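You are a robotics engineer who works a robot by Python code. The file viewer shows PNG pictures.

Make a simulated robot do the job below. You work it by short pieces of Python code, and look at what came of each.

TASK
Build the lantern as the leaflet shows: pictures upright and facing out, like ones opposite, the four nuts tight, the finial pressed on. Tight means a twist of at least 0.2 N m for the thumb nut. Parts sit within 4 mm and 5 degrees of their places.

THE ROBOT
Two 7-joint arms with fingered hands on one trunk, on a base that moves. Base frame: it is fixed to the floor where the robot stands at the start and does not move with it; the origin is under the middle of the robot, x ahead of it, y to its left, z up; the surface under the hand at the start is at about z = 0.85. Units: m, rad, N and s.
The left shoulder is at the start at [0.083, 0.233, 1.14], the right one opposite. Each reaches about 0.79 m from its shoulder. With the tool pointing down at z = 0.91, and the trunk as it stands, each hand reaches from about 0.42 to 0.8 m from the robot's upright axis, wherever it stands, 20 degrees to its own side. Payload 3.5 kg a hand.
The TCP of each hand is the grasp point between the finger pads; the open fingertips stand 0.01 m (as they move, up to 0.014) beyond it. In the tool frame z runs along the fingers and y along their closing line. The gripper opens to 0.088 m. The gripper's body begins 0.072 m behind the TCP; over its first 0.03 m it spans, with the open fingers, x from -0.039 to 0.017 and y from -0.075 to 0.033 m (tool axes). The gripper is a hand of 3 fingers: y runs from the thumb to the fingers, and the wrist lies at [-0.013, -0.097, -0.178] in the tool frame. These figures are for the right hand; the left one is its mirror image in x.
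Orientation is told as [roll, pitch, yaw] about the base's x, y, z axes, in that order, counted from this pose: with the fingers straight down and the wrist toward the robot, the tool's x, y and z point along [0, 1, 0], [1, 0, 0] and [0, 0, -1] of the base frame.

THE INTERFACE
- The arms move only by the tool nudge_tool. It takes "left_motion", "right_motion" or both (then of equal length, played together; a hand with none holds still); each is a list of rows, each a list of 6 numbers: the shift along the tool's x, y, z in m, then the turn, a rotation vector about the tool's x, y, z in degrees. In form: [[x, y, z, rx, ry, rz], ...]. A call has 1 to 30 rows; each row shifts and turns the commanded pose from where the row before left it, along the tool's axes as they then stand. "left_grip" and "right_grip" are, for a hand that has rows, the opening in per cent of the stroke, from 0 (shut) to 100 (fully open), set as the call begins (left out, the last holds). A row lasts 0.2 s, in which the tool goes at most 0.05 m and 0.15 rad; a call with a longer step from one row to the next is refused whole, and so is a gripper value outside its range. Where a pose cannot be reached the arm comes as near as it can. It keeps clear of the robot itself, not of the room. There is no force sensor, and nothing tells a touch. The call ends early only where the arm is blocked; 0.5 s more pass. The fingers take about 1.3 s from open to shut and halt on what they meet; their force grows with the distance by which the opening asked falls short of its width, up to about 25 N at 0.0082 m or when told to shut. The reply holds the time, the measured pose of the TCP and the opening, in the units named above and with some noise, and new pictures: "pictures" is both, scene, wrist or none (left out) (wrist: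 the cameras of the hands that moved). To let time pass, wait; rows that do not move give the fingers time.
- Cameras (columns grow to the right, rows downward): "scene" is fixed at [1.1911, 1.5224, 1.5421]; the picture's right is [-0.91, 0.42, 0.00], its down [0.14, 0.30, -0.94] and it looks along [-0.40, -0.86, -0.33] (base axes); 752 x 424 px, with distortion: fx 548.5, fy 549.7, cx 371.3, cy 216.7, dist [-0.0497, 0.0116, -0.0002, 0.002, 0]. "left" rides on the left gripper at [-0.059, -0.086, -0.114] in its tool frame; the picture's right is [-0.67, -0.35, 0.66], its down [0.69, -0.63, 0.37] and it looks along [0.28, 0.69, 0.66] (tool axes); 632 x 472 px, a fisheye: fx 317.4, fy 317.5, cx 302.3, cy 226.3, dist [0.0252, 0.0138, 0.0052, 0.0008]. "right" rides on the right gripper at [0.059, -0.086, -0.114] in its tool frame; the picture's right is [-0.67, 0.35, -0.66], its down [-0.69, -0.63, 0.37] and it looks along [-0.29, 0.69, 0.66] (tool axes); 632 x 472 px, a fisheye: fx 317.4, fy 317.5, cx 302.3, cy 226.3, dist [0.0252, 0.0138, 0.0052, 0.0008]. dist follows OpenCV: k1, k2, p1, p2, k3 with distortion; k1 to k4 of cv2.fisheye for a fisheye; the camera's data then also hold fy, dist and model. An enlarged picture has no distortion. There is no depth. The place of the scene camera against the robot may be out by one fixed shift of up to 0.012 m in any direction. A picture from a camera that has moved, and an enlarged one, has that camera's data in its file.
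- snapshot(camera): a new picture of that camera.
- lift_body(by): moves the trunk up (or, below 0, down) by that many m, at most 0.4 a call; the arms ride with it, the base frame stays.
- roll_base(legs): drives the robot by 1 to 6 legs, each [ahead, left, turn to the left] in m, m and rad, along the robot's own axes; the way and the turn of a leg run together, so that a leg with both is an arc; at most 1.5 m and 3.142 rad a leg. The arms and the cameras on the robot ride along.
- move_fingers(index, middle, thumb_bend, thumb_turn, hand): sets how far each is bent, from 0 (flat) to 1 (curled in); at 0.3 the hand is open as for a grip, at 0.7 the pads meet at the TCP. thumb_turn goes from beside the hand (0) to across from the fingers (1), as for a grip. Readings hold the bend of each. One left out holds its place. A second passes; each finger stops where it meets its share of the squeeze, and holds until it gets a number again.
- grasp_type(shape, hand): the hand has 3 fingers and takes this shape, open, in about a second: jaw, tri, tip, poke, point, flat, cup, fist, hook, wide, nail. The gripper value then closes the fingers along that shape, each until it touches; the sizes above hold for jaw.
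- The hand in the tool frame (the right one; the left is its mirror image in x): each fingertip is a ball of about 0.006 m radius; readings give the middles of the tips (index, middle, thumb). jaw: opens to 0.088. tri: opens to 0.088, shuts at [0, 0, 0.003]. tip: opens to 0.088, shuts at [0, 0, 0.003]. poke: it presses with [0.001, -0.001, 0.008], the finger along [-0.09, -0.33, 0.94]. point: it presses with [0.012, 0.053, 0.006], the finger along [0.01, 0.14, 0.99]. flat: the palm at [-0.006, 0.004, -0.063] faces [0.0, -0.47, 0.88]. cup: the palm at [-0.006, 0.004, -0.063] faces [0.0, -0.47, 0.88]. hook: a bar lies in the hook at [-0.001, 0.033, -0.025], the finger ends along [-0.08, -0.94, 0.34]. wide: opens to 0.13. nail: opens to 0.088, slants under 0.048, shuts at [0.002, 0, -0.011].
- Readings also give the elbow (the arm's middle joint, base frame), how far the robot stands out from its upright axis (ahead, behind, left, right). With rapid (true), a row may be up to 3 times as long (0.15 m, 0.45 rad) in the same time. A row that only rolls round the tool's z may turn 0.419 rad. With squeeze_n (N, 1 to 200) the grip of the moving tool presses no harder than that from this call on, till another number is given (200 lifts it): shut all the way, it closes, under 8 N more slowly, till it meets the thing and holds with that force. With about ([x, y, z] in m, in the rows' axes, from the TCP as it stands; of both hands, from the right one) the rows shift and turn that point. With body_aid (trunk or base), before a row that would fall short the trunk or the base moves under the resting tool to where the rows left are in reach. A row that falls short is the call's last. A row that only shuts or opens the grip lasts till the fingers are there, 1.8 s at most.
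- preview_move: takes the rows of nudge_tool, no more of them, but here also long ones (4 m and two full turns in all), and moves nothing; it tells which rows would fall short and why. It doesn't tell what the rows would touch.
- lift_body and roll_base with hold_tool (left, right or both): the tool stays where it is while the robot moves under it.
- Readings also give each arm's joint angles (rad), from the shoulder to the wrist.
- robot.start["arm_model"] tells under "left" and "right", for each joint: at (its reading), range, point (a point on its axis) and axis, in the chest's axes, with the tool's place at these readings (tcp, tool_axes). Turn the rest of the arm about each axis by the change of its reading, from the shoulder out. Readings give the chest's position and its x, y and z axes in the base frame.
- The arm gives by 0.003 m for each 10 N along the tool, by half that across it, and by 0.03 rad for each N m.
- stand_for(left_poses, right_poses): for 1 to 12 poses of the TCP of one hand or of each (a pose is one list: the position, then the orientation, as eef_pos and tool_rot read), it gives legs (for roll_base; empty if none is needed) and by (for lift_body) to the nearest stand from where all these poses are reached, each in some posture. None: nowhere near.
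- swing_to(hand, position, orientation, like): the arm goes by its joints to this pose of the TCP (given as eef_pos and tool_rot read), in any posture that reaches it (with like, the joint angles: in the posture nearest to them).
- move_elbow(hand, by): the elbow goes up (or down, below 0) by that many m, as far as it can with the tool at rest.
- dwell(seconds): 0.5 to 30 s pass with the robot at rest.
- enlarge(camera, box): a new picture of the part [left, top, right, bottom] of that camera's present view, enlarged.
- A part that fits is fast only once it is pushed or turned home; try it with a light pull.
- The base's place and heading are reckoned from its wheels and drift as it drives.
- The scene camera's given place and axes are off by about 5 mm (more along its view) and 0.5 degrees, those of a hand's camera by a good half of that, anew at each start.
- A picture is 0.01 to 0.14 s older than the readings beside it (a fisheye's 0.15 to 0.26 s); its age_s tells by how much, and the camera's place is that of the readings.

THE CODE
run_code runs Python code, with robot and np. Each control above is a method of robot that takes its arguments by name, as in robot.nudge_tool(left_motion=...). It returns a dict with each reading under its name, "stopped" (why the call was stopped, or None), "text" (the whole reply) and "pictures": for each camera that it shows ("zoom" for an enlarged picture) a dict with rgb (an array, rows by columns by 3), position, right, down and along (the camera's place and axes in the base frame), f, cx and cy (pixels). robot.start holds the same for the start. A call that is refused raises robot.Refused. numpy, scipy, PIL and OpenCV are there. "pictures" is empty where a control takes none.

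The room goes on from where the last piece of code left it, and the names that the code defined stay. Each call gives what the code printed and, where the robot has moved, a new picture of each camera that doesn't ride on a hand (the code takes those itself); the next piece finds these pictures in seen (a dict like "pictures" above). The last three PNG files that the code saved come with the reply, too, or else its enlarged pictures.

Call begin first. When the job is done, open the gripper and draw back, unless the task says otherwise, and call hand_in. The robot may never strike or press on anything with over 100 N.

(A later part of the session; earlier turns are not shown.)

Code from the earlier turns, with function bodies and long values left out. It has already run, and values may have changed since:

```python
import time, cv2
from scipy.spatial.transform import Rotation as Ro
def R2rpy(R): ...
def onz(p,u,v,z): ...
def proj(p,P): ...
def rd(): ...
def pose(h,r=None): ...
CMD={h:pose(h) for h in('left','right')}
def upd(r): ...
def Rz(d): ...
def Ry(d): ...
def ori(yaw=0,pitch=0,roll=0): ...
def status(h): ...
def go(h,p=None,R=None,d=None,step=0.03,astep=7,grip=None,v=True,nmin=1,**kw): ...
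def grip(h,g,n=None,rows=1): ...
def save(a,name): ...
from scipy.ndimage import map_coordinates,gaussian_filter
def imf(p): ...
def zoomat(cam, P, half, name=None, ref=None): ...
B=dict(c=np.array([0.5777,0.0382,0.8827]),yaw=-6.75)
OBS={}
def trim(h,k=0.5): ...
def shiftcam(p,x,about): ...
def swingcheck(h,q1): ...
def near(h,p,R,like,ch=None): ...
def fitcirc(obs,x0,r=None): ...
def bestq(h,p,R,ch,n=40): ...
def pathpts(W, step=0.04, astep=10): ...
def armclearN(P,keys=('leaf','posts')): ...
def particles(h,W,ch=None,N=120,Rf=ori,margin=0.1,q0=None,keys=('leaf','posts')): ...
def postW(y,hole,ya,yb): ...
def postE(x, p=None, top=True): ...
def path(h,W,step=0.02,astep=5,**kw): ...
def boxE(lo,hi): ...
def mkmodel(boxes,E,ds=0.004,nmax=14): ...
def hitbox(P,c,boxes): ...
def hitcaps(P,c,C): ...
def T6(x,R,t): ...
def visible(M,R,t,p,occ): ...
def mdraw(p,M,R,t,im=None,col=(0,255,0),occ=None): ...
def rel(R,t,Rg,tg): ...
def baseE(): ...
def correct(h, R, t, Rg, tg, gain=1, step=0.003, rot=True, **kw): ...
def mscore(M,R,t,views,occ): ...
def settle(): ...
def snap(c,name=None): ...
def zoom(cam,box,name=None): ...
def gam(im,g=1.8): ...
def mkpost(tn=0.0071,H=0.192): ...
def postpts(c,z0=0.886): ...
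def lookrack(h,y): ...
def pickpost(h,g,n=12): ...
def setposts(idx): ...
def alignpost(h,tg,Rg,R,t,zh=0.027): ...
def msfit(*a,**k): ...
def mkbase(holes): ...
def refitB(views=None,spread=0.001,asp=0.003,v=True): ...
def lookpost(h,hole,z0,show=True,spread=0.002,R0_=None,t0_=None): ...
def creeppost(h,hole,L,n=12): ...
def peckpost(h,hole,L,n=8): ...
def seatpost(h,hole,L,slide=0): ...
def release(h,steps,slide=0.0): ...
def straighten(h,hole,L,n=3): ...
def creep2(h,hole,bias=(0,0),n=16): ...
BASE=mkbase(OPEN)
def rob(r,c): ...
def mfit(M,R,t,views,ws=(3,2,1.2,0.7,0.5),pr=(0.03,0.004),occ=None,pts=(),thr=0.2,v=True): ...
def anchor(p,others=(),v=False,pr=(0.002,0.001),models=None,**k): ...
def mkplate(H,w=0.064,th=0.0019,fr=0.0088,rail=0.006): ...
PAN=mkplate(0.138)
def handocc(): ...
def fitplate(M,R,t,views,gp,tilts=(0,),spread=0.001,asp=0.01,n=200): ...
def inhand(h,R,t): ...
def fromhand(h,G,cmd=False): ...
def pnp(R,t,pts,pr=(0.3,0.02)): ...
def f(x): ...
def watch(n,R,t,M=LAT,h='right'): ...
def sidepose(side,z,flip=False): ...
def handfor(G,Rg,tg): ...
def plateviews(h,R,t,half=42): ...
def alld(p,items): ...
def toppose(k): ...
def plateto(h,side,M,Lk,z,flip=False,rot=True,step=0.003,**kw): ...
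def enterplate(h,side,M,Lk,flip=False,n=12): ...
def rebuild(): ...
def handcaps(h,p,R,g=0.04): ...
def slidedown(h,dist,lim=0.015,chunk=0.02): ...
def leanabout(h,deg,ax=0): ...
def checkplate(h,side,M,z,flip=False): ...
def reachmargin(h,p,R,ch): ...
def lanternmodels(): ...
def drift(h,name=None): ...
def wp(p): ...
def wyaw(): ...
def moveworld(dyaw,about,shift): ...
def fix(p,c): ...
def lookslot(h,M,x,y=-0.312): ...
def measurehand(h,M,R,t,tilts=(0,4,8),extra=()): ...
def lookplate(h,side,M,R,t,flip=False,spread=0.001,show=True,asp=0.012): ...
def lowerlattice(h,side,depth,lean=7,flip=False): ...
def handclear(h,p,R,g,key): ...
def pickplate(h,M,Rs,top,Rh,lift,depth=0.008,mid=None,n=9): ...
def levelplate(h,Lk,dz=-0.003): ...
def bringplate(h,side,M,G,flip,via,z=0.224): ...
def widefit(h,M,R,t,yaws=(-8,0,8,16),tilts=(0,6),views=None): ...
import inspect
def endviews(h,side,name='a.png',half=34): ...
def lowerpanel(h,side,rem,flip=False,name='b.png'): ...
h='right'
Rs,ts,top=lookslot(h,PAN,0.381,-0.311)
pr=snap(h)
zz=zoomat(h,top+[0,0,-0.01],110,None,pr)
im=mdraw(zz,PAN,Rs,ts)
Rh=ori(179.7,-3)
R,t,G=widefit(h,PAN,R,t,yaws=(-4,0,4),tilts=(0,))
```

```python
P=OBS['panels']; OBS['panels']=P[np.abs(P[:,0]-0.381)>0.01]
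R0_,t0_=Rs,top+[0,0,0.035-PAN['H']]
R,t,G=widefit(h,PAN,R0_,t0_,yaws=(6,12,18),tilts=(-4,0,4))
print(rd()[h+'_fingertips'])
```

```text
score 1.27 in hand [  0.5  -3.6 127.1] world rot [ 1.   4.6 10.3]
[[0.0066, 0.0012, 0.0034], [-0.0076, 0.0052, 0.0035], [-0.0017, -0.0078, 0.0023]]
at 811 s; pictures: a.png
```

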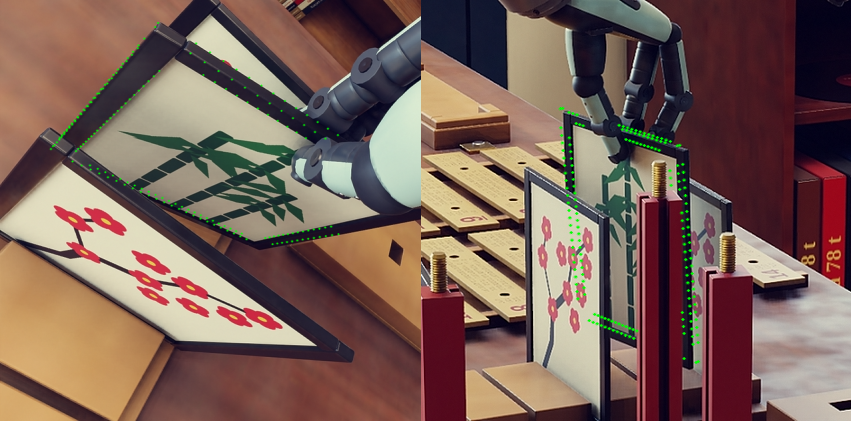

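```python
p0,R0_=CMD[h]
Rg,tg=sidepose('N',0.224,False); ph,Rhh=handfor(G,Rg,tg); print(ph,np.degrees(R2rpy(Rhh)))
via=[(p0+[0,0,0.06],R0_),(p0+[0,0,0.14],R0_),(np.array([0.42,-0.28,1.21]),ori(225)),(np.array([0.45,-0.22,1.25]),ori(280)),(np.array([0.48,-0.1,1.262]),ori(325))]
Lk=bringplate(h,'N',PAN,G,False,via); print(status(h))
```

```text
[0.5081 0.0598 1.2368] [  0.5851   1.6838 -21.8632]
17 rows: every row is in reach | right 
   [1.838, 1.367, -1.963, 1.597, -1.787, 2.361, -0.449] ('panels', ('f1', 0.076)) 0.0
   [2.11, 1.374, -2.112, 1.555, -1.904, 2.649, -0.693] ('chest', ('upper', 0.14)) 0.0
   [2.381, 1.182, -2.272, 1.627, -2.065, 2.536, -1.264] ('chest', ('upper', 0.125)) 0.0
   [2.517, 1.185, -2.142, 1.859, -2.164, 2.201, -1.686] ('chest', ('upper', 0.123)) 0.0
   [2.442, 1.096, -1.881, 1.916, -2.091, 1.812, -1.936] ('chest', ('upper', 0.117)) 0.0
   [2.367, 0.681, -1.738, 1.585, -2.007, 1.719, -1.97] ('chest', ('upper', 0.083)) 0.0
   [2.335, 0.681, -1.745, 1.62, -2.03, 1.693, -1.92] ('chest', ('upper', 0.085)) 0.0
right pos [0.4953 0.0609 1.2408] rpy [  1.1  -2.2 -21.8] err_mm [-12.8   1.1   4. ] aerr [-1.  -3.8  0. ] w 0.0
score 1.36 in hand [  0.4  -7.6 128.5] world rot [  0.7   0.4 165.8]
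  ends(n,along,up) [14.5 -2.8 38.4] [ 7.4 -2.6 37.8] rot [ 0.3  0.4 -3.2] span 139.9
  ends(n,along,up) [-1.7 -3.1 20.9] [ 3.4 -3.  21.7] rot [-0.4 -0.3  2.3] span 140.1
  ends(n,along,up) [ 0.6 -0.7 21.4] [ 2.7 -0.6 22.3] rot [-0.4 -0.2  1. ] span 139.7
  ends(n,along,up) [ 1.5 -0.5 21.5] [ 0.3 -0.5 21.8] rot [-0.1 -0.7 -0.5] span 140.1
right pos [0.5079 0.0549 1.2225] rpy [  1.1  -2.1 -21.8] err_mm [-4.3  2.3  1.5] aerr [ 0.1 -1.4  0.1] w 0.0
at 831 s; pictures: scene, a.png
```

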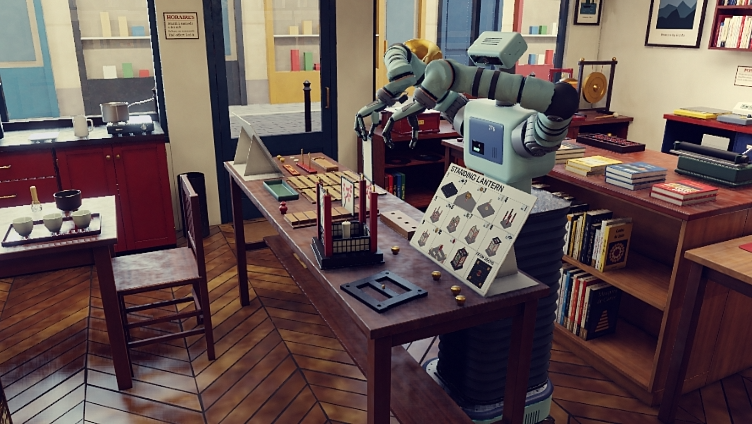

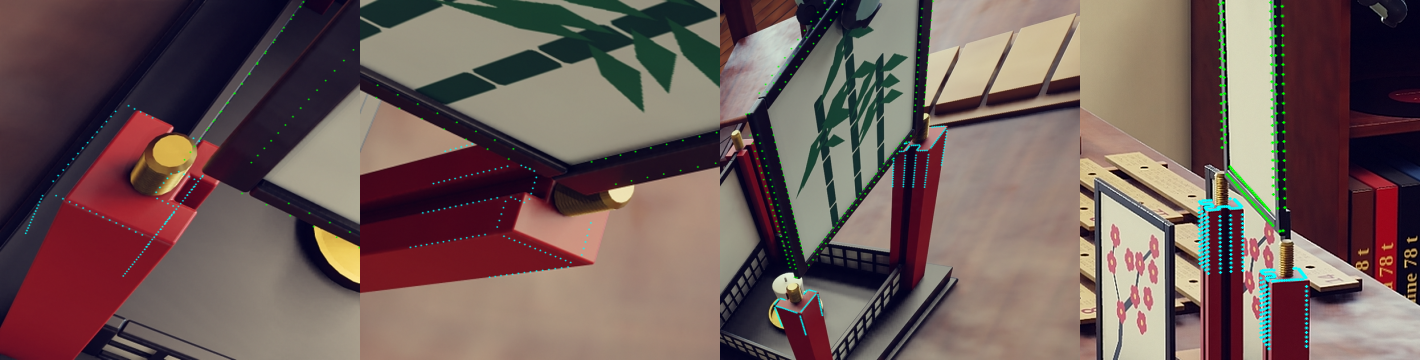

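```python
_anchor0=anchor if '_anchor0' not in globals() else _anchor0
def coarse(vs,models,rng_=2.0,stp=0.2):
    p=vs[0]; ab=np.array(p['position']); occ=handocc(); D_=[]
    for q in vs:
        Ps=[];Ds=[]
        for M,R,t in models:
            vis=visible(M,R,t,q,occ); Ps.append(M['P'][vis]@R.T+t); Ds.append(M['D'][vis]@R.T)
        P=np.concatenate(Ps); D=np.concatenate(Ds); uv=proj(q,P); H,W=q['rgb'].shape[:2]; k=(uv[:,0]>5)&(uv[:,1]>5)&(uv[:,0]<W-5)&(uv[:,1]<H-5)
        if k.sum()<10: continue
        P=P[k][::max(1,k.sum()//400)]; D=D[k][::max(1,k.sum()//400)]; uv=proj(q,P); tt=proj(q,P+D*1e-4)-uv; tt/=np.linalg.norm(tt,axis=1)[:,None]+1e-12; n=np.c_[-tt[:,1],tt[:,0]]
        sc=q['f']/np.median(np.linalg.norm(P-ab,axis=1))*1e-3; D_.append((q,P,n,max(1,0.7*sc),imf(q)))
    def sc_(x):
        s=0
        for q,P,n,w,I in D_:
            uv=proj(shiftcam(q,x,ab),P); f=lambda a:np.stack([map_coordinates(I[...,c],[a[:,1],a[:,0]],order=1,mode='nearest') for c in range(3)],-1)
            s+=np.minimum(np.linalg.norm(f(uv+n*w)-f(uv-n*w),axis=1),1.5).mean()
        return s/len(D_)
    g=np.radians(np.arange(-rng_,rng_+1e-6,stp)); X=[np.r_[a*np.array(p['right'])+b*np.array(p['down']),0,0,0] for a in g for b in g]; s=np.array([sc_(x) for x in X]); x=X[s.argmax()]; b=s.max()
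    rng=np.random.default_rng(0)
    for i in range(200):
        y=x+np.r_[rng.normal(0,0.003,3),rng.normal(0,0.0006,3)]*(1 if i<100 else 0.4); v=sc_(y)
        if v>b: b,x=v,y
    return x,b,sc_(np.zeros(6))
COARSE={'left':False,'right':True}
def anchor(p,others=(),v=False,models=None,**k):
    if p['cam']!='scene' and COARSE[p['cam']]:
        ms=models or [(BASE,Rz(B['yaw']),B['c'])]; vs=[p,*others]
        for q in vs: imf(q)
        x,b,b0=coarse(vs,ms); ab=np.array(p['position']); print('  coarse',np.degrees(x[:3]).round(2),(x[3:]*1e3).round(1),round(b,2),round(b0,2),end='')
        vs=[shiftcam(q,x,ab) for q in vs]; p,others=vs[0],vs[1:]
    return _anchor0(p,others,v=v,models=models,**k)
import time; t0=time.time()
Lk=lookplate(h,'N',PAN,Lk['R'],Lk['t'],False,spread=0.002,asp=0.02); print(time.time()-t0)
```

```text
coarse [ 0.63 -0.12  0.34] [-0.7 -0.1  0.9] 1.23 0.71  ends(n,along,up) [ 2.1 -0.  18.7] [ 0.1  0.  21.2] rot [-1.1 -1.  -0.9] span 140.2
10.865648031234741
at 831 s; pictures: a.png
```

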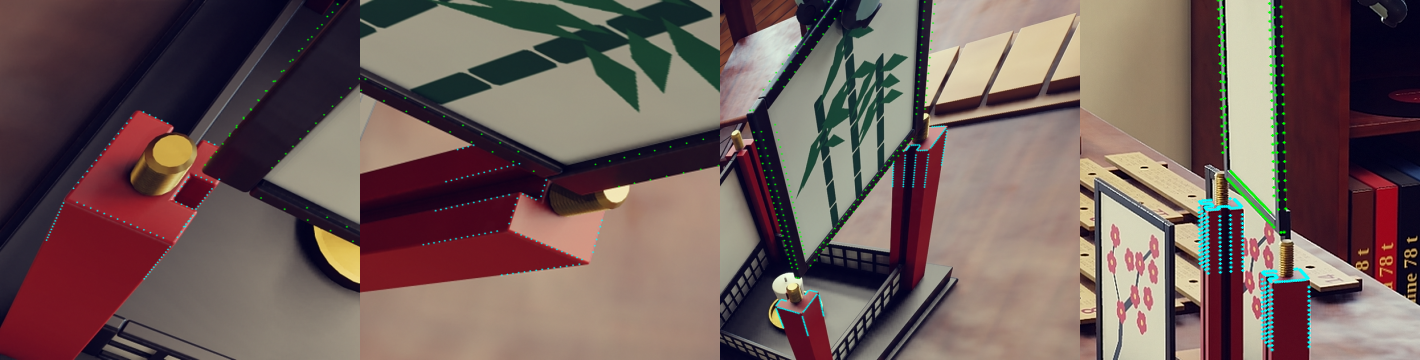

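```python
Lk=plateto(h,'N',PAN,Lk,0.019)
Lk=plateto(h,'N',PAN,Lk,0.005); print(status(h))
```

```text
coarse [ 0.63 -0.01  0.63] [-1.4  0.6  1.7] 1.26 0.77  ends(n,along,up) [-0.3  0.9 18.7] [-1.4  0.9 17.4] rot [ 0.6  0.4 -0.5] span 140.0
  coarse [0.63 0.01 0.3 ] [1.3 0.9 1.9] 1.24 0.7  ends(n,along,up) [-0.7 -0.9  5. ] [-0.3 -0.9  5.6] rot [-0.3 -0.2  0.2] span 139.9
right pos [0.5071 0.0567 1.2102] rpy [  0.3  -3.  -20.3] err_mm [-4.4  1.7  3. ] aerr [-0.3 -1.4  0.2] w 0.0
at 834 s; pictures: scene, a.png
```

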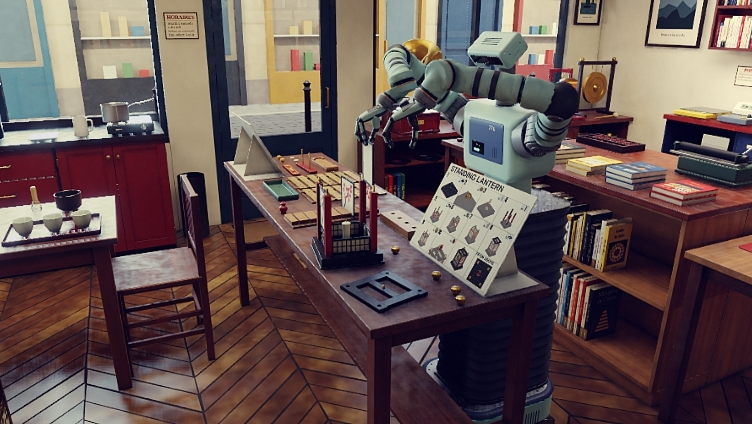

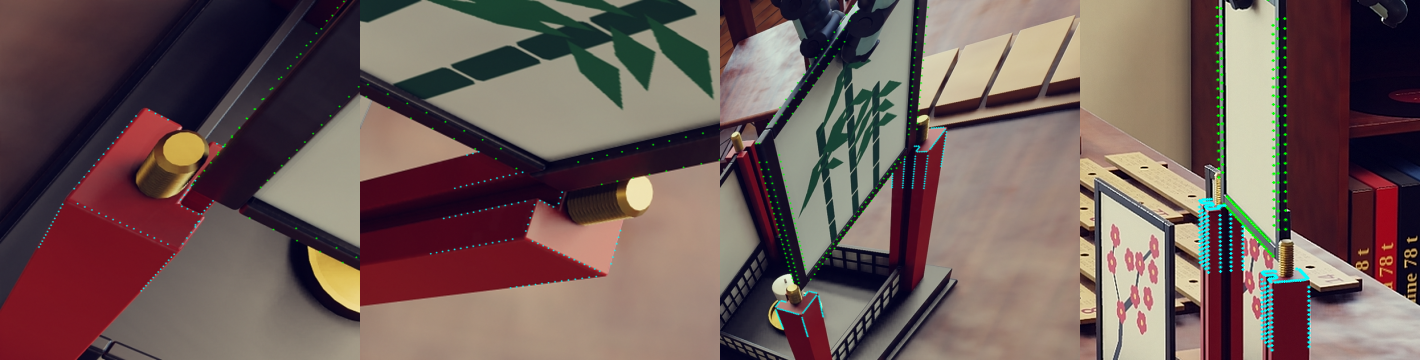

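```python
trim(h,0.8)
ok,Lk=enterplate(h,'N',PAN,Lk); print(ok,status(h)); endviews(h,'N','b.png')
```

```text
fix  coarse [ 0.29  0.12 -0.06] [ 1.2  0.6 -1.1] 1.37 0.82  ends(n,along,up) [ 1.4 -0.8  1.2] [ 0.5 -0.8  1. ] rot [ 0.1 -0.3 -0.4] span 139.9
fix  coarse [0.38 0.04 0.05] [1.5 0.4 1.5] 1.39 0.7  ends(n,along,up) [-1.8  0.7  2.1] [1.  0.7 1.8] rot [0.1 0.3 1.2] span 139.9
fix  coarse [0.62 0.3  0.47] [1.9 0.1 0.2] 1.22 0.72  ends(n,along,up) [-0.1  1.9  2. ] [0.3 1.9 1.5] rot [0.2 0.2 0.2] span 139.8
fix  coarse [0.64 0.11 0.66] [0.4 0.6 0.6] 1.23 0.71  ends(n,along,up) [-1.1 -0.3  1.2] [-0.8 -0.3  1.3] rot [-0.1  0.2  0.1] span 139.8
fix  coarse [ 0.34 -0.14 -0.08] [ 1.   0.5 -0.4] 1.38 0.67  ends(n,along,up) [ 2.2 -1.3  1.7] [ 1.5 -1.3  1.8] rot [-0.  -0.2 -0.3] span 139.9
fix  coarse [ 0.37 -0.12 -0.18] [0.5 0.8 0.2] 1.35 0.77  ends(n,along,up) [2.8 0.5 1.5] [1.4 0.5 1.5] rot [ 0.  -0.7 -0.6] span 139.8
fix  coarse [0.43 0.04 0.17] [ 1.9  1.1 -0.5] 1.33 0.68  ends(n,along,up) [0.5 0.5 1.5] [-0.6  0.5  1.2] rot [ 0.2 -0.7 -0.5] span 139.9
down -4.0  coarse [ 0.1  -0.09  0.81] [-1.2 -0.3 -1.5] 1.09 0.76  ends(n,along,up) [ 4.4 -2.3 -4.4] [ 0.5 -2.2 -0.5] rot [-1.7 -2.3 -1.7] span 140.1
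fix  coarse [0.4  0.11 0.02] [ 0.8  1.4 -0.5] 1.25 0.77  ends(n,along,up) [ 2.  -2.9 -2. ] [-2.2 -2.8  3.3] rot [-2.4 -1.5 -1.9] span 140.7
fix  coarse [ 0.06 -0.14 -0.1 ] [-0.9  1.7  2.2] 1.06 0.73  ends(n,along,up) [ 4.5 -0.  -3.8] [0.7 0.2 2.5] rot [-2.9 -3.3 -1.6] span 140.6
down -4.0  coarse [0.92 0.69 0.39] [0. 0. 0.] 0.96 0.83  ends(n,along,up) [ 8.9  0.3 -7.8] [ 5.6  0.5 -0.1] rot [-3.5 -4.1 -1.4] span 140.6
fix  coarse [0.39 0.18 0.33] [ 1.2  1.2 -0.7] 0.99 0.64  ends(n,along,up) [ 4.5  0.2 -8.6] [-2.2  0.6 -2.2] rot [-2.9 -1.2 -2.9] span 140.1
False right pos [0.5078 0.0491 1.1992] rpy [  2.5  -7.6 -17.2] err_mm [-1.5 -0.1 -0.1] aerr [ 0.3 -0.7 -0.3] w 0.0001
at 850 s; pictures: scene, a.png, b.png
```

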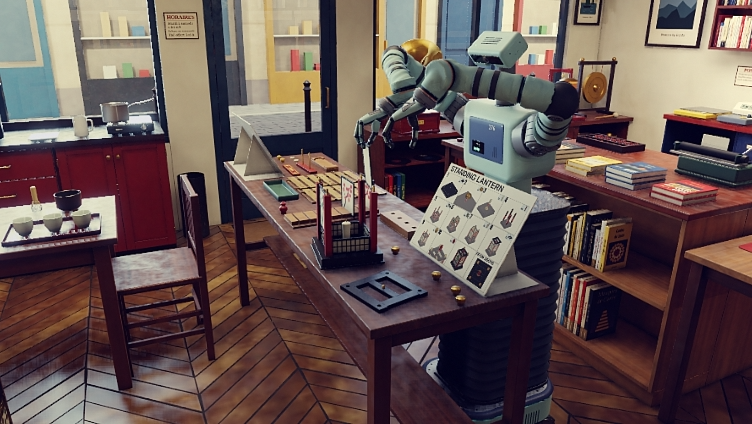

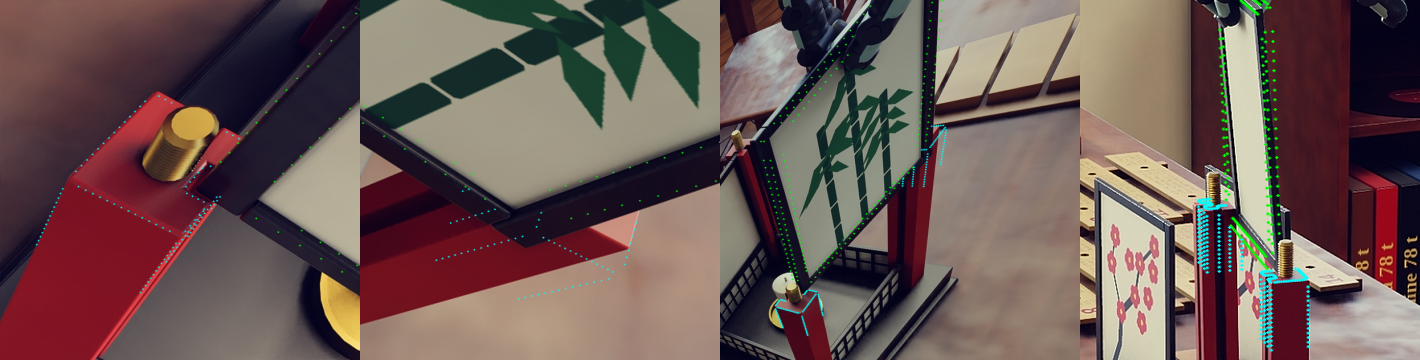

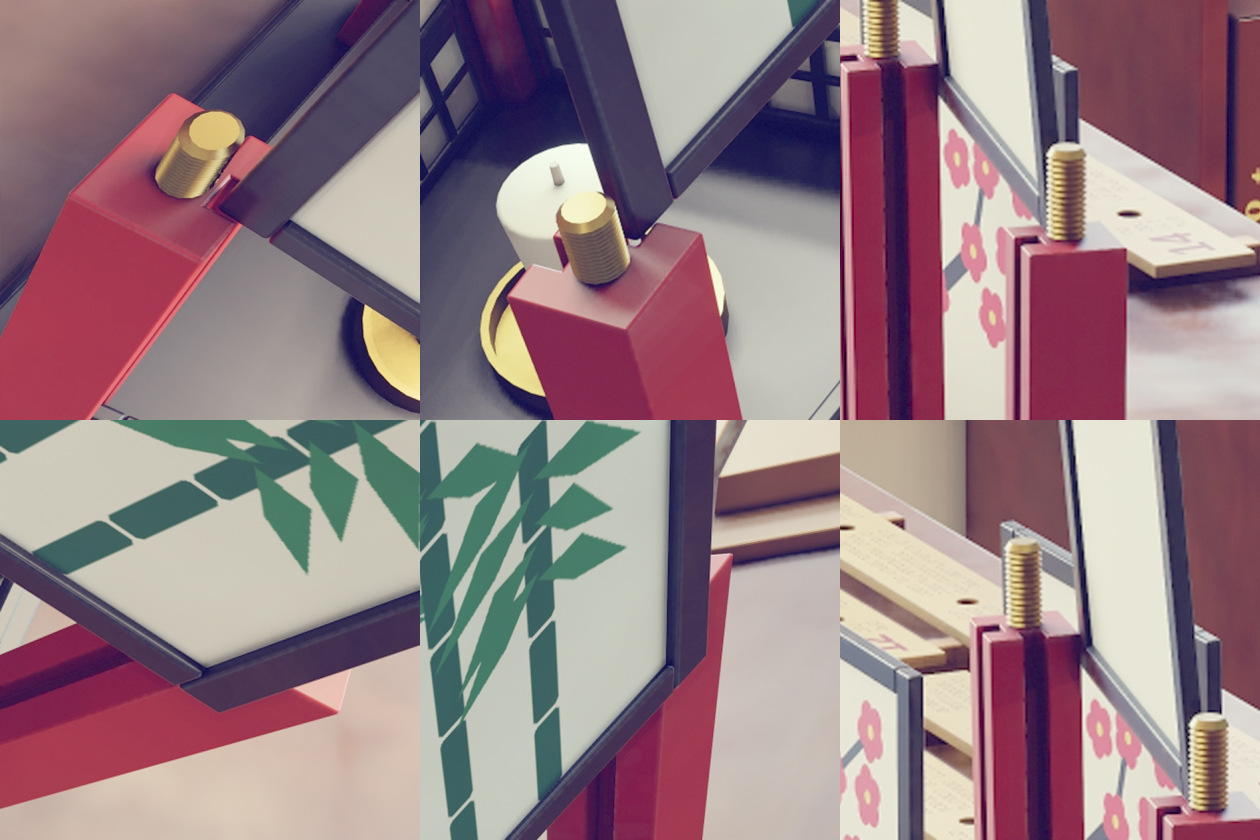

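```python
print(rd()[h+'_joint angles'],rd()[h+'_fingertips'])
go(h,d=[-0.001,0,0.012],step=0.002); go(h,d=[0,0,0.025],step=0.004); print(rd()[h+'_joint angles'],rd()[h+'_fingertips'])
refitB()
R,t,G=widefit(h,PAN,Lk['R'],Lk['t']+[0,0,0.037],yaws=(-6,0,6),tilts=(-6,-3,0))
```

```text
[2.246, 0.723, -1.766, 1.77, -2.206, 1.574, -1.77] [[0.0073, 0.0058, 0.0041], [-0.0072, 0.0068, 0.0032], [0.0, -0.0055, 0.0023]]
right pos [0.5064 0.0474 1.2102] rpy [  2.5  -7.6 -17.1] err_mm [-1.9 -1.8 -1.1] aerr [ 0.3 -0.7 -0.2] w 0.0006
right pos [0.507  0.0477 1.2341] rpy [  2.5  -7.6 -17.1] err_mm [-1.3 -1.5 -2.2] aerr [ 0.3 -0.7 -0.2] w 0.0
[2.304, 0.744, -1.749, 1.726, -2.145, 1.604, -1.862] [[0.0068, 0.0046, 0.0044], [-0.0065, 0.0068, 0.003], [-0.0002, -0.0062, 0.0018]]
base moved [ 0.  0. -0.] -0.02 -> [0.5747 0.0486 0.8857] -11.23
score 1.02 in hand [  5.5 -13.2 122.1] world rot [ -8.5  -1.1 166.3]
at 854 s; pictures: scene, a.png
```

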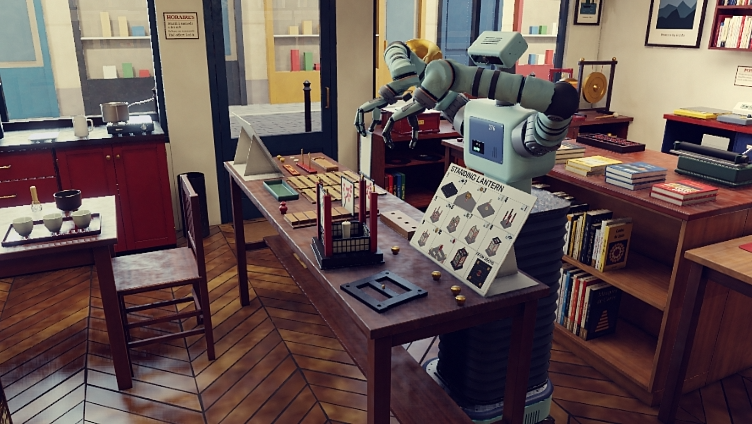

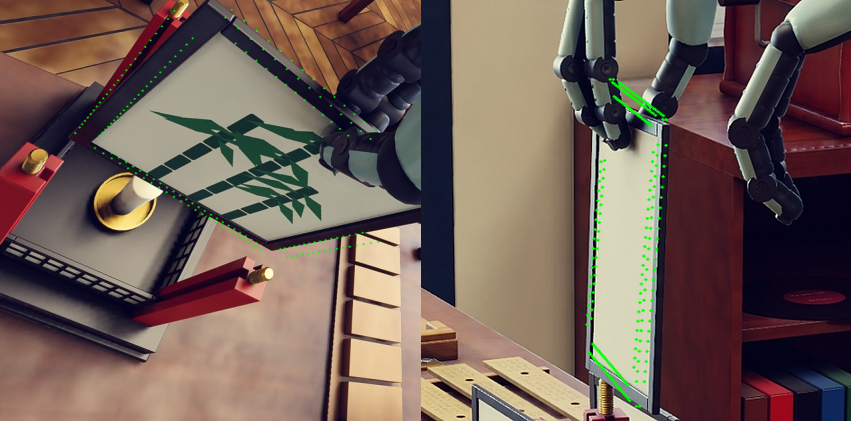

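```python
def refit_upright(h,yaw,yaws=(-8,-4,0,4,8),tilts=(-3,0,3),L=0.1255):
    gp=CMD[h][0]; return widefit(h,PAN,Rz(yaw),gp-[0,0,L],yaws=yaws,tilts=tilts)
trim(h,0.7)
R,t,G=refit_upright(h,169)
```

```text
score 1.4 in hand [  7.2 -11.6 127.4] world rot [ -7.8  -5.1 169.6]
at 854 s; pictures: a.png
```

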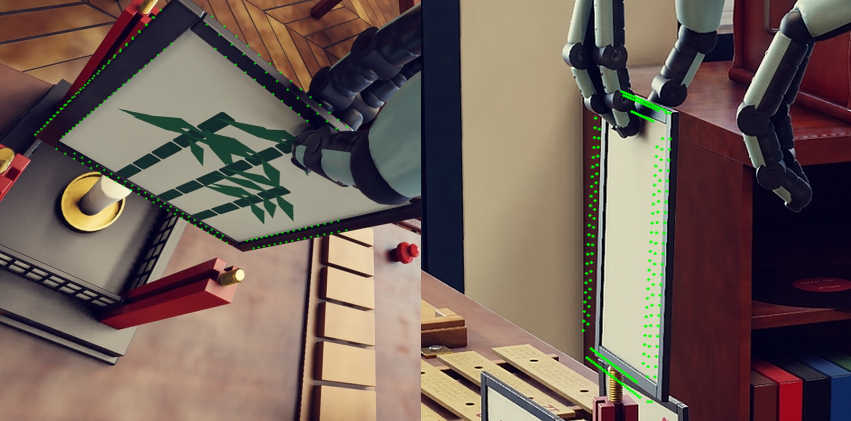

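```python
Lk=lookplate(h,'N',PAN,R,t,False,spread=0.003,asp=0.02)
Lk=plateto(h,'N',PAN,Lk,0.028,spread=0.0015); print(status(h),rd()[h+'_joint angles'],rd()[h+'_fingertips'])
for dz in (-0.002,-0.002,-0.002,0.006):
    go(h,d=[0,0,dz],step=0.002,v=False); Lk=lookplate(h,'N',PAN,Lk['R'],Lk['t']+[0,0,dz],False); print('     ',status(h),rd()[h+'_joint angles'])
```

```text
coarse [0.34 0.09 0.05] [ 1.4  1.2 -1.1] 1.34 0.6  ends(n,along,up) [-10.6  -1.1  28.5] [-7.5 -0.8 36.8] rot [-3.7  3.2  1.3] span 140.2
  coarse [ 0.03  0.09 -0.23] [ 1.8  2.4 -1.2] 1.44 0.75  ends(n,along,up) [ 0.3  1.1 30.4] [-3.5  1.2 28. ] rot [ 1.1 -0.5 -1.7] span 140.2
right pos [0.5083 0.0557 1.2317] rpy [ -2.   -4.8 -17.6] err_mm [1.6 0.  1. ] aerr [-0.3 -0.1  0.2] w 0.0 [2.316, 0.672, -1.768, 1.625, -2.079, 1.656, -1.969] [[0.0068, 0.0046, 0.0044], [-0.0065, 0.0068, 0.003], [-0.0004, -0.0066, 0.0022]]
  coarse [ 0.42  0.24 -0.07] [ 2.  -0.6 -0.4] 1.42 0.83  ends(n,along,up) [ 0.5  2.8 29.1] [-6.   3.  26.1] rot [ 1.3  0.4 -2.9] span 140.1
      right pos [0.5069 0.0557 1.2293] rpy [ -2.   -4.8 -17.6] err_mm [0.2 0.  0.6] aerr [-0.3 -0.1  0.2] w 0.0 [2.313, 0.67, -1.768, 1.63, -2.082, 1.655, -1.96]
  coarse [ 0.12 -0.13 -0.27] [ 0.4  1.3 -0.6] 1.44 0.9  ends(n,along,up) [ 1.7  3.  26.1] [-6.6  3.3 22.7] rot [ 1.6  1.1 -3.7] span 140.3
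      right pos [0.5074 0.0552 1.2281] rpy [ -2.   -4.8 -17.6] err_mm [ 0.7 -0.5  1.4] aerr [-0.3 -0.1  0.2] w 0.0 [2.311, 0.672, -1.77, 1.635, -2.084, 1.653, -1.955]
  coarse [ 0.4  0.1 -0.1] [ 0.8  1.4 -1.2] 1.46 0.79  ends(n,along,up) [ 1.1  2.5 23.5] [-7.   2.8 21.3] rot [ 1.1  1.2 -3.6] span 140.1
      right pos [0.5078 0.0557 1.225 ] rpy [ -2.   -4.8 -17.6] err_mm [1.1 0.  0.3] aerr [-0.3 -0.1  0.2] w 0.0 [2.307, 0.668, -1.77, 1.635, -2.086, 1.651, -1.951]
  coarse [ 0.06 -0.05 -0.1 ] [ 0.7  1.2 -1.8] 1.46 0.82  ends(n,along,up) [ 0.9  2.2 29.9] [-7.3  2.5 26.8] rot [ 1.4  1.3 -3.7] span 140.1
      right pos [0.5081 0.0555 1.2328] rpy [ -2.   -4.8 -17.6] err_mm [ 1.4 -0.2  2.1] aerr [-0.3 -0.1  0.2] w 0.0 [2.318, 0.67, -1.768, 1.623, -2.077, 1.656, -1.967]
at 861 s; pictures: scene, a.png
```

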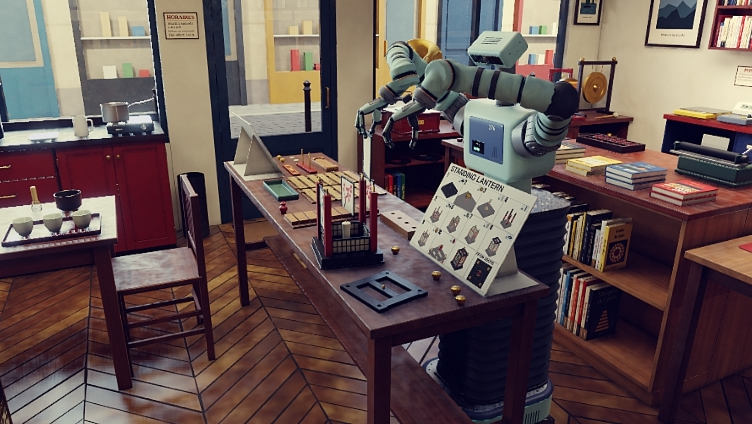

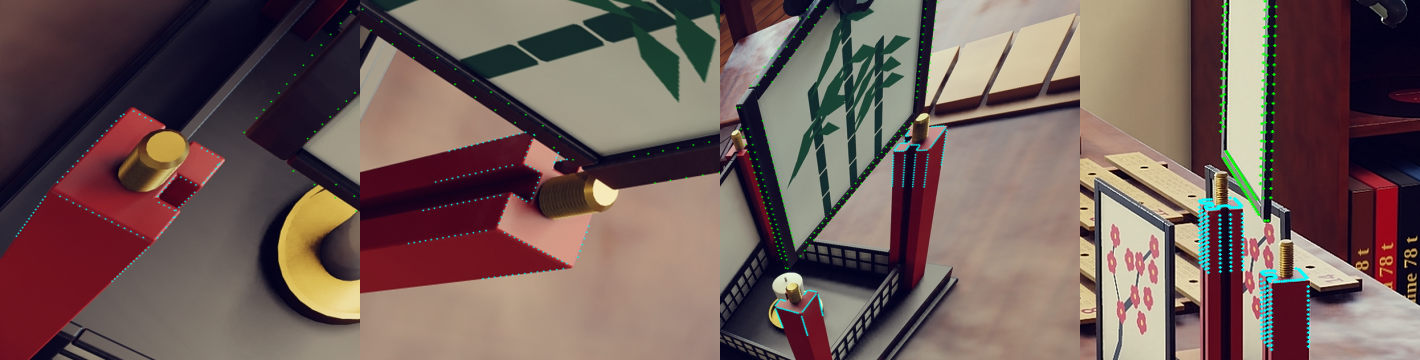

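```python
for i in range(4):
    upd(robot.dwell(seconds=1.5)); Lk=lookplate(h,'N',PAN,Lk['R'],Lk['t'],False); print('     ',(np.array(rd()[h+'_fingertips'])*1000).round(1).tolist(),rd()[h+'_bend'])
```

```text
coarse [0.43 0.26 0.03] [ 1.9 -0.6 -0.5] 1.44 0.8  ends(n,along,up) [-1.   2.7 29. ] [-5.4  2.8 27.2] rot [ 0.8  0.9 -1.9] span 140.2
      [[6.8, 4.6, 4.4], [-7.7, 5.5, 2.7], [-1.2, -6.2, 2.2]] [0.7, 0.7, 0.7, 1.0]
  coarse [0.46 0.26 0.05] [ 1.8 -0.8 -0.3] 1.43 0.81  ends(n,along,up) [-0.9  2.6 30.5] [-5.   2.7 27.5] rot [ 1.4  1.1 -1.9] span 140.2
      [[6.8, 4.6, 4.4], [-7.7, 5.5, 2.7], [0.3, -6.1, 1.9]] [0.7, 0.7, 0.7, 1.0]
  coarse [0.43 0.26 0.03] [ 1.9 -0.6 -0.5] 1.44 0.82  ends(n,along,up) [-0.8  2.3 30. ] [-4.9  2.4 28. ] rot [ 0.9  1.1 -1.9] span 140.2
      [[6.8, 4.6, 4.4], [-7.7, 5.5, 2.7], [0.3, -6.1, 1.9]] [0.7, 0.7, 0.7, 1.0]
  coarse [0.43 0.26 0.03] [ 1.9 -0.6 -0.5] 1.44 0.83  ends(n,along,up) [-0.8  2.3 29.9] [-5.   2.4 28. ] rot [ 0.9  1.1 -1.9] span 140.2
      [[6.8, 4.6, 4.4], [-7.7, 5.5, 2.7], [0.3, -6.1, 1.9]] [0.7, 0.7, 0.7, 1.0]
at 869 s; pictures: scene, a.png
```

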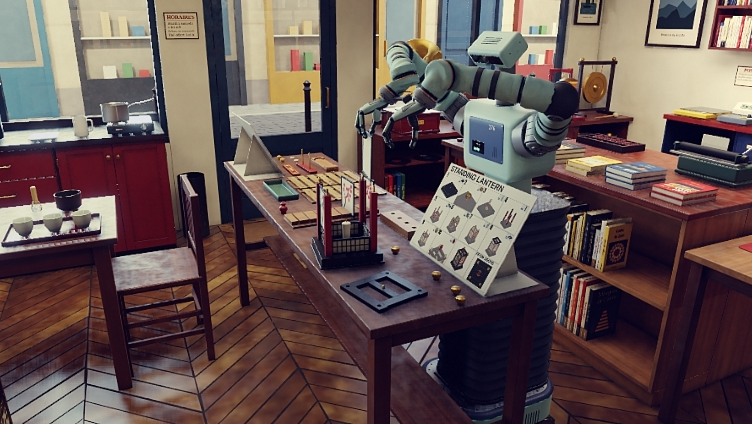

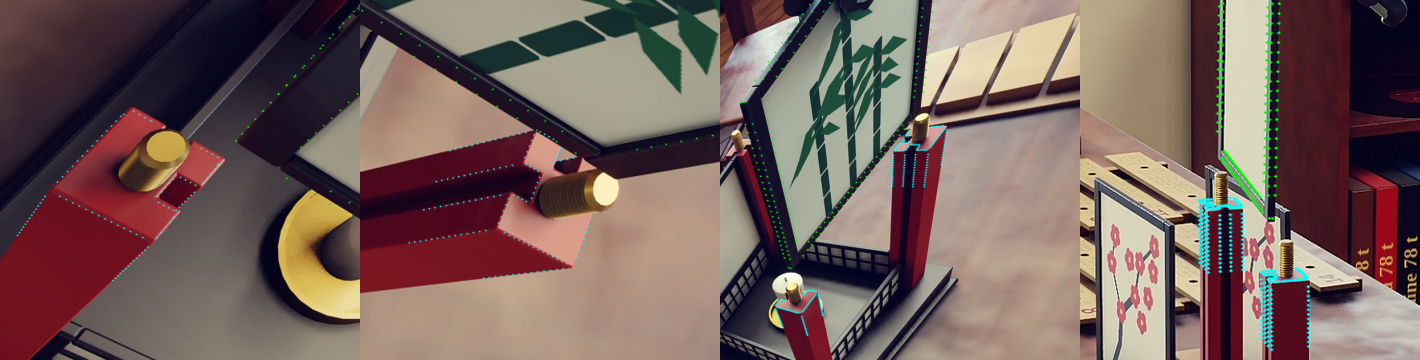

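```python
def aimplate(h,Lk,z0,z1,gain=0.8,hold=(False,False),ktilt=0.5):
    # ends 0 (+y of plate) and 1 to heights z0,z1 (mm); errors reduced by gain
    e=Lk['e']; Rg=Lk['Rg']; a=Ro.from_matrix(Rg.T@Lk['R']).as_rotvec(); n=e[:,0]*np.array([1 if k else 1-gain for k in hold]); al=e[:,1].mean()*(1-gain)
    Rt=Rg@Ro.from_rotvec([(z0-z1)/128,a[1]*(1-ktilt) if abs(a[1])>0.012 else a[1],-(n[0]-n[1])/128]).as_matrix(); tg=Lk['mid']+Rg@np.array([n.mean(),al,(z0+z1)/2])*1e-3
    correct(h,Lk['R'],Lk['t'],Rt,tg,step=0.002,v=False,nmin=2); return Rt,tg
def enter2(h,side,M,Lk,flip=False,n=10,first=0):
    o=1-first; Z=lambda a,b:(a,b) if first==0 else (b,a)
    for i in range(n):
        e=Lk['e']; zs=e[:,2]; ns=e[:,0]; inn=(zs<-1.0)&(np.abs(ns)<1.5); bad=((zs<-0.8)&(np.abs(ns)>2.0)).any() or abs(e[:,1].mean())>2.6 and zs.min()<5
        if bad: print('BAD'); go(h,d=[0,0,0.006],step=0.002,v=False); return False,lookplate(h,side,M,Lk['R'],Lk['t']+[0,0,0.005],flip,spread=0.002,asp=0.02)
        if inn.all() and zs.max()<-2: return True,Lk
        okal=abs(e[:,1].mean())<1.0
        if not inn[first]:
            if abs(ns[first])<0.7 and okal and abs(ns[o])<2 and zs[first]<2.5 and zs[o]-zs[first]>2.5:
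                dz=-(max(zs[first],0)+2.2)*1e-3; print('down1',end=''); go(h,d=[0,0,dz],step=0.002,v=False); Rt,tg=Lk['R'],Lk['t']+[0,0,dz*0.8]
            else: print('aim1',end=''); Rt,tg=aimplate(h,Lk,*Z(1.3,5.6))
        else:
            if abs(ns[o])<0.75 or inn[o]:
                dz=-(max(zs[o],0)+2.4)*1e-3; print('down2',end=''); go(h,d=[0,0,dz],step=0.002,v=False); Rt,tg=Lk['R'],Lk['t']+[0,0,dz*0.8]
            else: print('aim2',end=''); Rt,tg=aimplate(h,Lk,*Z(min(zs[first],-3.0),1.3),gain=0.8)
        Lk=lookplate(h,side,M,Rt,tg,flip,spread=0.0012,asp=0.014)
    return False,Lk
Rt,tg=aimplate(h,Lk,21,24,gain=0.9); Lk=lookplate(h,'N',PAN,Rt,tg,False,spread=0.0015)
if abs(Lk['e'][:,1].mean())<1.3:
    Rt,tg=aimplate(h,Lk,4,8); Lk=lookplate(h,'N',PAN,Rt,tg,False,spread=0.0015)
```

```text
coarse [ 0.16 -0.04  0.  ] [ 1.5  1.2 -0.2] 1.42 0.71  ends(n,along,up) [ 0.2 -0.2 20.4] [ 1.4 -0.1 23.9] rot [-1.6  0.6  0.5] span 140.1
  coarse [ 0.01 -0.02 -0.07] [ 1.7  1.8 -1.6] 1.41 0.68  ends(n,along,up) [-0.2 -0.4  2.7] [ 0.2 -0.3  6.5] rot [-1.7  0.6  0.2] span 140.0
at 873 s; pictures: scene, a.png
```

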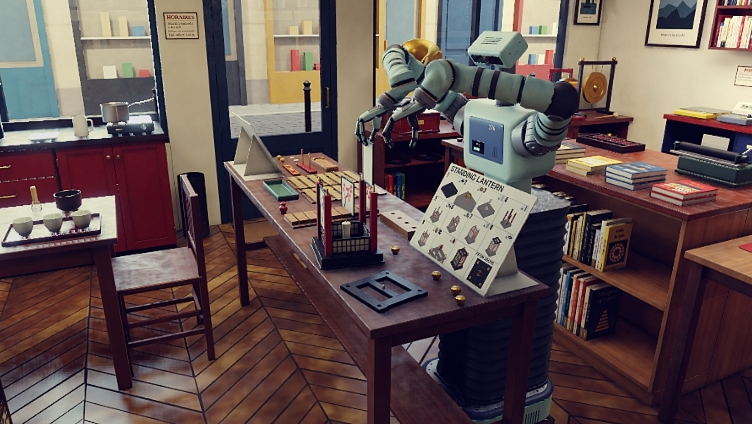

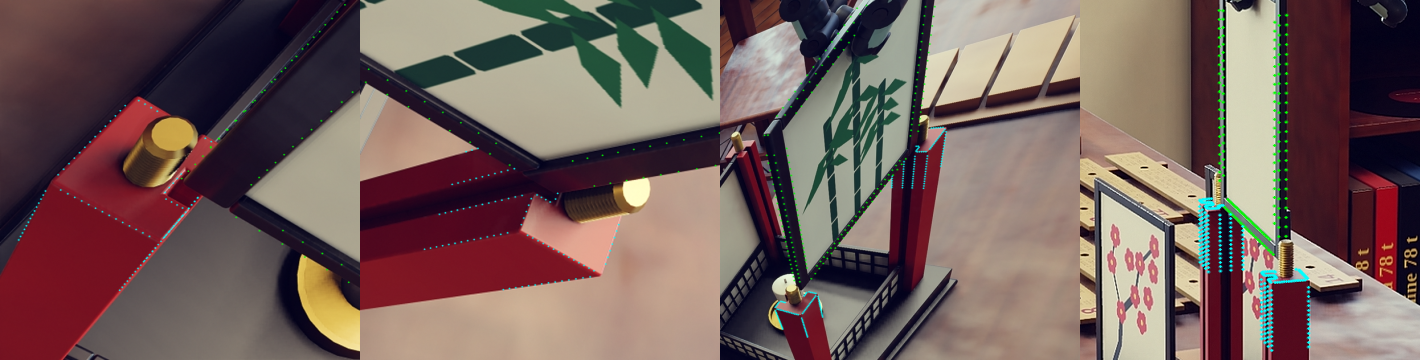

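```python
go(h,d=[0,0,-0.0045],step=0.002,v=False); Lk=lookplate(h,'N',PAN,Lk['R'],Lk['t']-[0,0,0.004],False)
ok,Lk=enter2(h,'N',PAN,Lk,n=5); print(ok,status(h)); endviews(h,'N','b.png')
```

```text
coarse [0.24 0.54 0.  ] [ 3.1  1.  -0.3] 1.3 0.8  ends(n,along,up) [-0.4 -2.7 -2.1] [ 3.5 -2.5  4.5] rot [-2.9 -0.1  1.7] span 140.2
BAD
  coarse [0.27 0.15 0.11] [ 1.6  1.4 -0.2] 1.28 0.64  ends(n,along,up) [ 0.8 -3.8  1.6] [ 5.1 -3.5  8.9] rot [-3.3 -0.7  2. ] span 139.9
False right pos [0.5044 0.0522 1.2097] rpy [  0.7  -3.8 -16.8] err_mm [-1.  -0.4  0.3] aerr [0.1 0.1 0. ] w 0.0
at 876 s; pictures: scene, a.png, b.png
```

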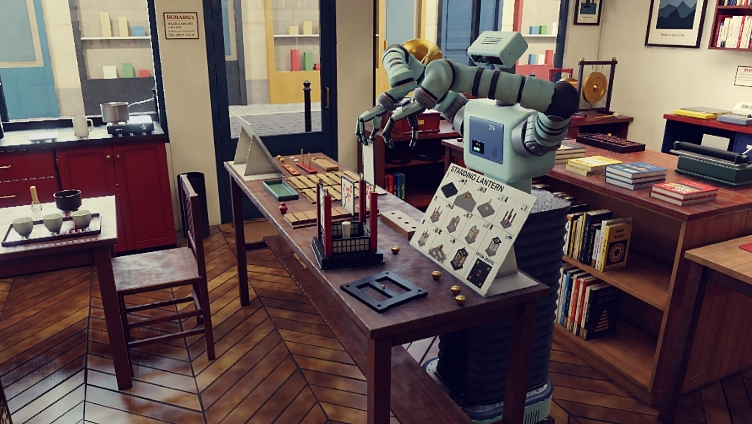

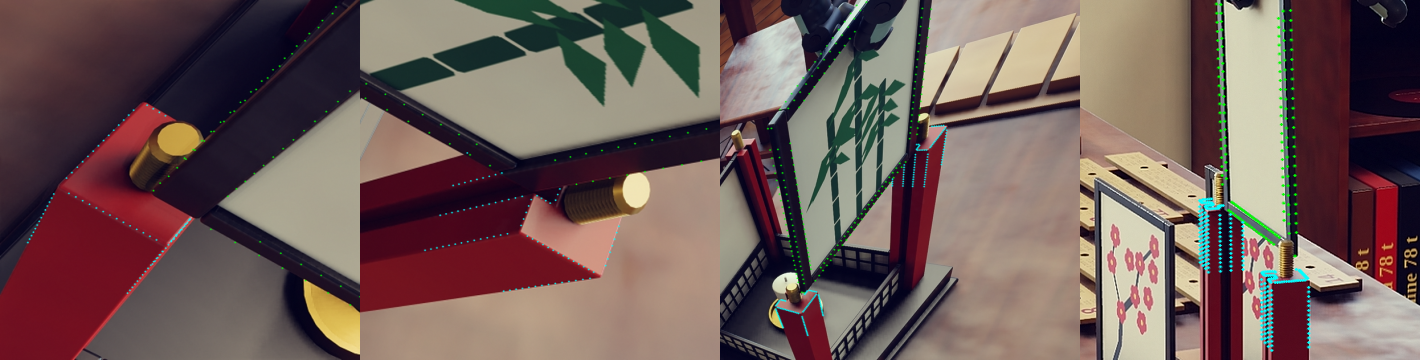

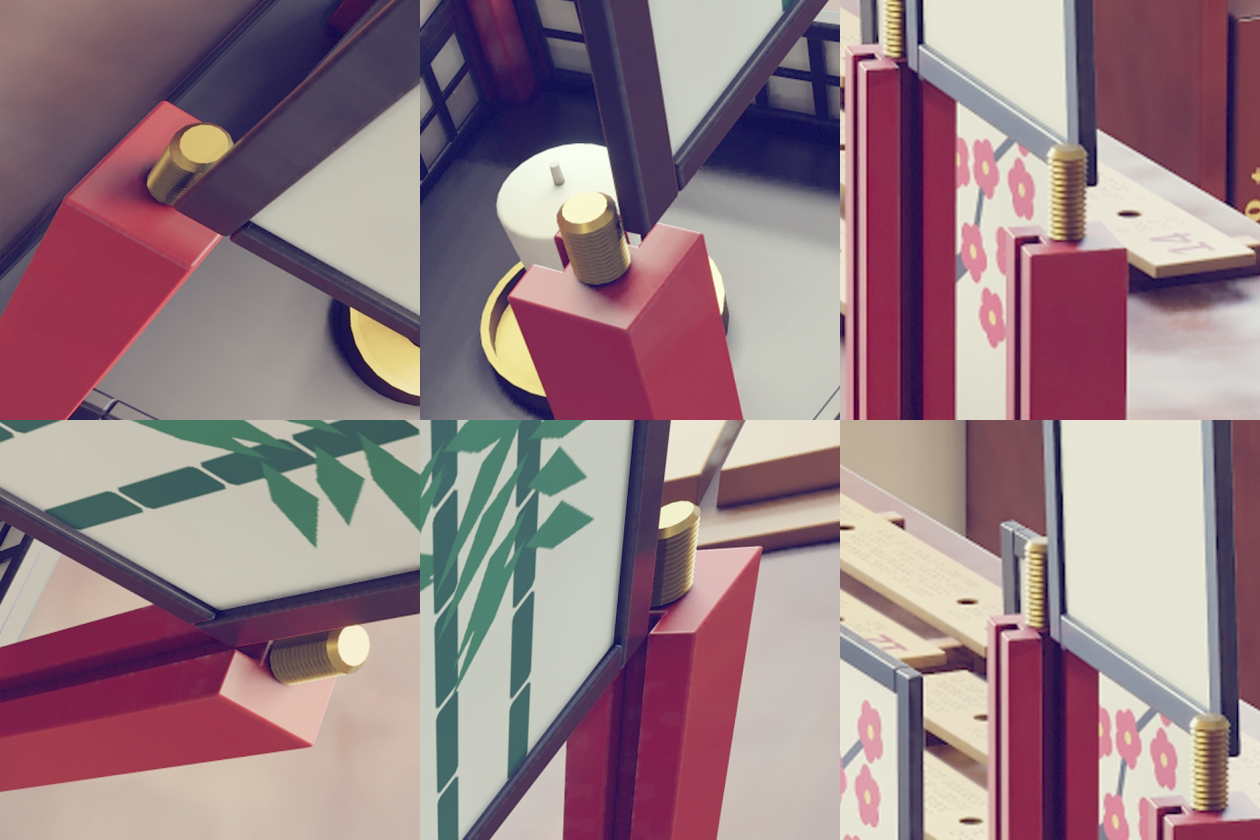

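```python
go(h,d=[0,0,0.024],step=0.004,v=False)
def tipsmm(h): return (np.array(rd()[h+'_fingertips'])*1000).round(1).tolist()
COARSE['right']=True
grip(h,0,n=14); print(tipsmm(h))
Lk=lookplate(h,'N',PAN,Lk['R'],Lk['t']+[0,0,0.024],False,spread=0.003,asp=0.03)
for dz in (-0.002,0.002,-0.002,0.002,-0.002,0.002):
    go(h,d=[0,0,dz],step=0.002,v=False); Lk=lookplate(h,'N',PAN,Lk['R'],Lk['t']+[0,0,dz],False,spread=0.002,asp=0.02); print('     ',tipsmm(h))
```

```text
right pos [0.505  0.0524 1.2344] rpy [  0.7  -3.8 -16.8] err_mm [-0.4 -0.2  1. ] aerr [0.1 0.1 0. ] w 0.0 [0.7, 0.7, 0.7, 1.0]
[[6.4, 3.8, 3.8], [-6.9, 6.0, 2.2], [0.2, -6.0, 2.3]]
  coarse [ 0.1   0.12 -0.11] [ 2.5  1.3 -1.8] 1.41 0.72  ends(n,along,up) [-0.2  0.1 32.6] [ 0.6  0.2 37. ] rot [-2.  -0.6  0.4] span 140.1
  coarse [ 0.49  0.25 -0.03] [ 2.8 -0.8  0.2] 1.39 0.73  ends(n,along,up) [-1.   0.1 29.2] [-2.2  0.2 33.1] rot [-1.7  1.  -0.5] span 140.3
      [[6.4, 3.8, 3.8], [-6.9, 6.0, 2.2], [0.2, -6.0, 2.3]]
  coarse [ 0.24  0.17 -0.01] [2.4 1.2 0.2] 1.39 0.7  ends(n,along,up) [-0.5 -0.1 29.4] [-1.7 -0.1 33.8] rot [-2.   0.8 -0.5] span 140.2
      [[6.4, 3.8, 3.8], [-6.9, 6.0, 2.2], [0.2, -6.0, 2.3]]
  coarse [ 0.31  0.25 -0.24] [ 2.1 -0.2 -1.3] 1.43 0.9  ends(n,along,up) [-1.   0.2 27.9] [-2.1  0.3 32.5] rot [-2.1  0.8 -0.5] span 140.2
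      [[6.6, 3.4, 3.1], [-6.9, 6.0, 2.2], [0.2, -6.0, 2.3]]
  coarse [0.54 0.26 0.01] [1.8 0.4 1.6] 1.36 0.69  ends(n,along,up) [-3.4 -2.1 30.2] [-1.6 -1.9 36.8] rot [-2.9  1.2  0.8] span 140.2
      [[7.6, 4.4, 2.7], [-6.9, 6.0, 2.2], [0.2, -6.0, 2.3]]
  coarse [0.52 0.03 0.52] [0.2 0.9 1.1] 1.29 0.65  ends(n,along,up) [-2.5 -2.2 26.5] [-1.  -2.  33.1] rot [-3.   1.   0.6] span 140.4
      [[7.6, 4.4, 2.7], [-6.9, 6.0, 2.2], [0.2, -6.0, 2.3]]
  coarse [ 0.03 -0.04  0.06] [ 1.2  1.1 -0.4] 1.33 0.74  ends(n,along,up) [ 2.7  0.3 28.8] [-5.4  0.7 34.3] rot [-2.4  2.  -3.7] span 140.1
      [[6.9, 5.1, 3.3], [-7.5, 5.6, 2.8], [0.2, -6.0, 2.3]]
at 885 s; pictures: scene, a.png
```

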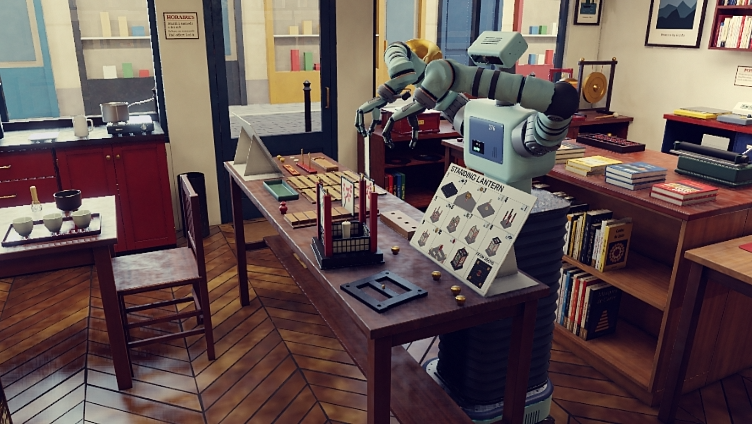

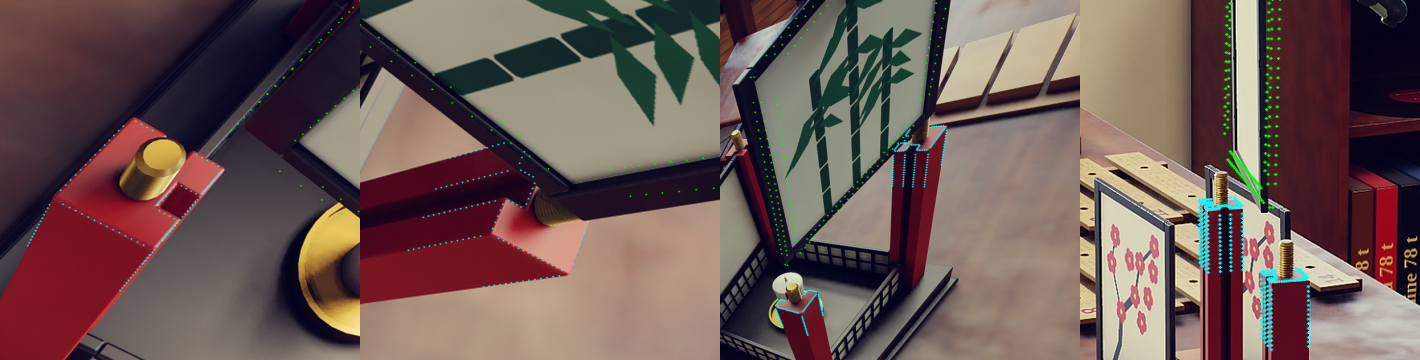

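```python
gp=pose(h)[0]
a=zoomat('scene',gp,12)['rgb']; po=snap('left'); b=zoomat('left',gp,40,None,po)['rgb']; pr=snap(h); c=zoomat(h,gp,50,None,pr)['rgb']
sq_=lambda i:cv2.resize(gam(i[:, (i.shape[1]-i.shape[0])//2:(i.shape[1]+i.shape[0])//2] if i.shape[1]>i.shape[0] else i),(480,480),interpolation=cv2.INTER_AREA)
save(np.hstack([sq_(a),sq_(b),sq_(c)]),'a.png')
```

```text
at 885 s; pictures: a.png
```

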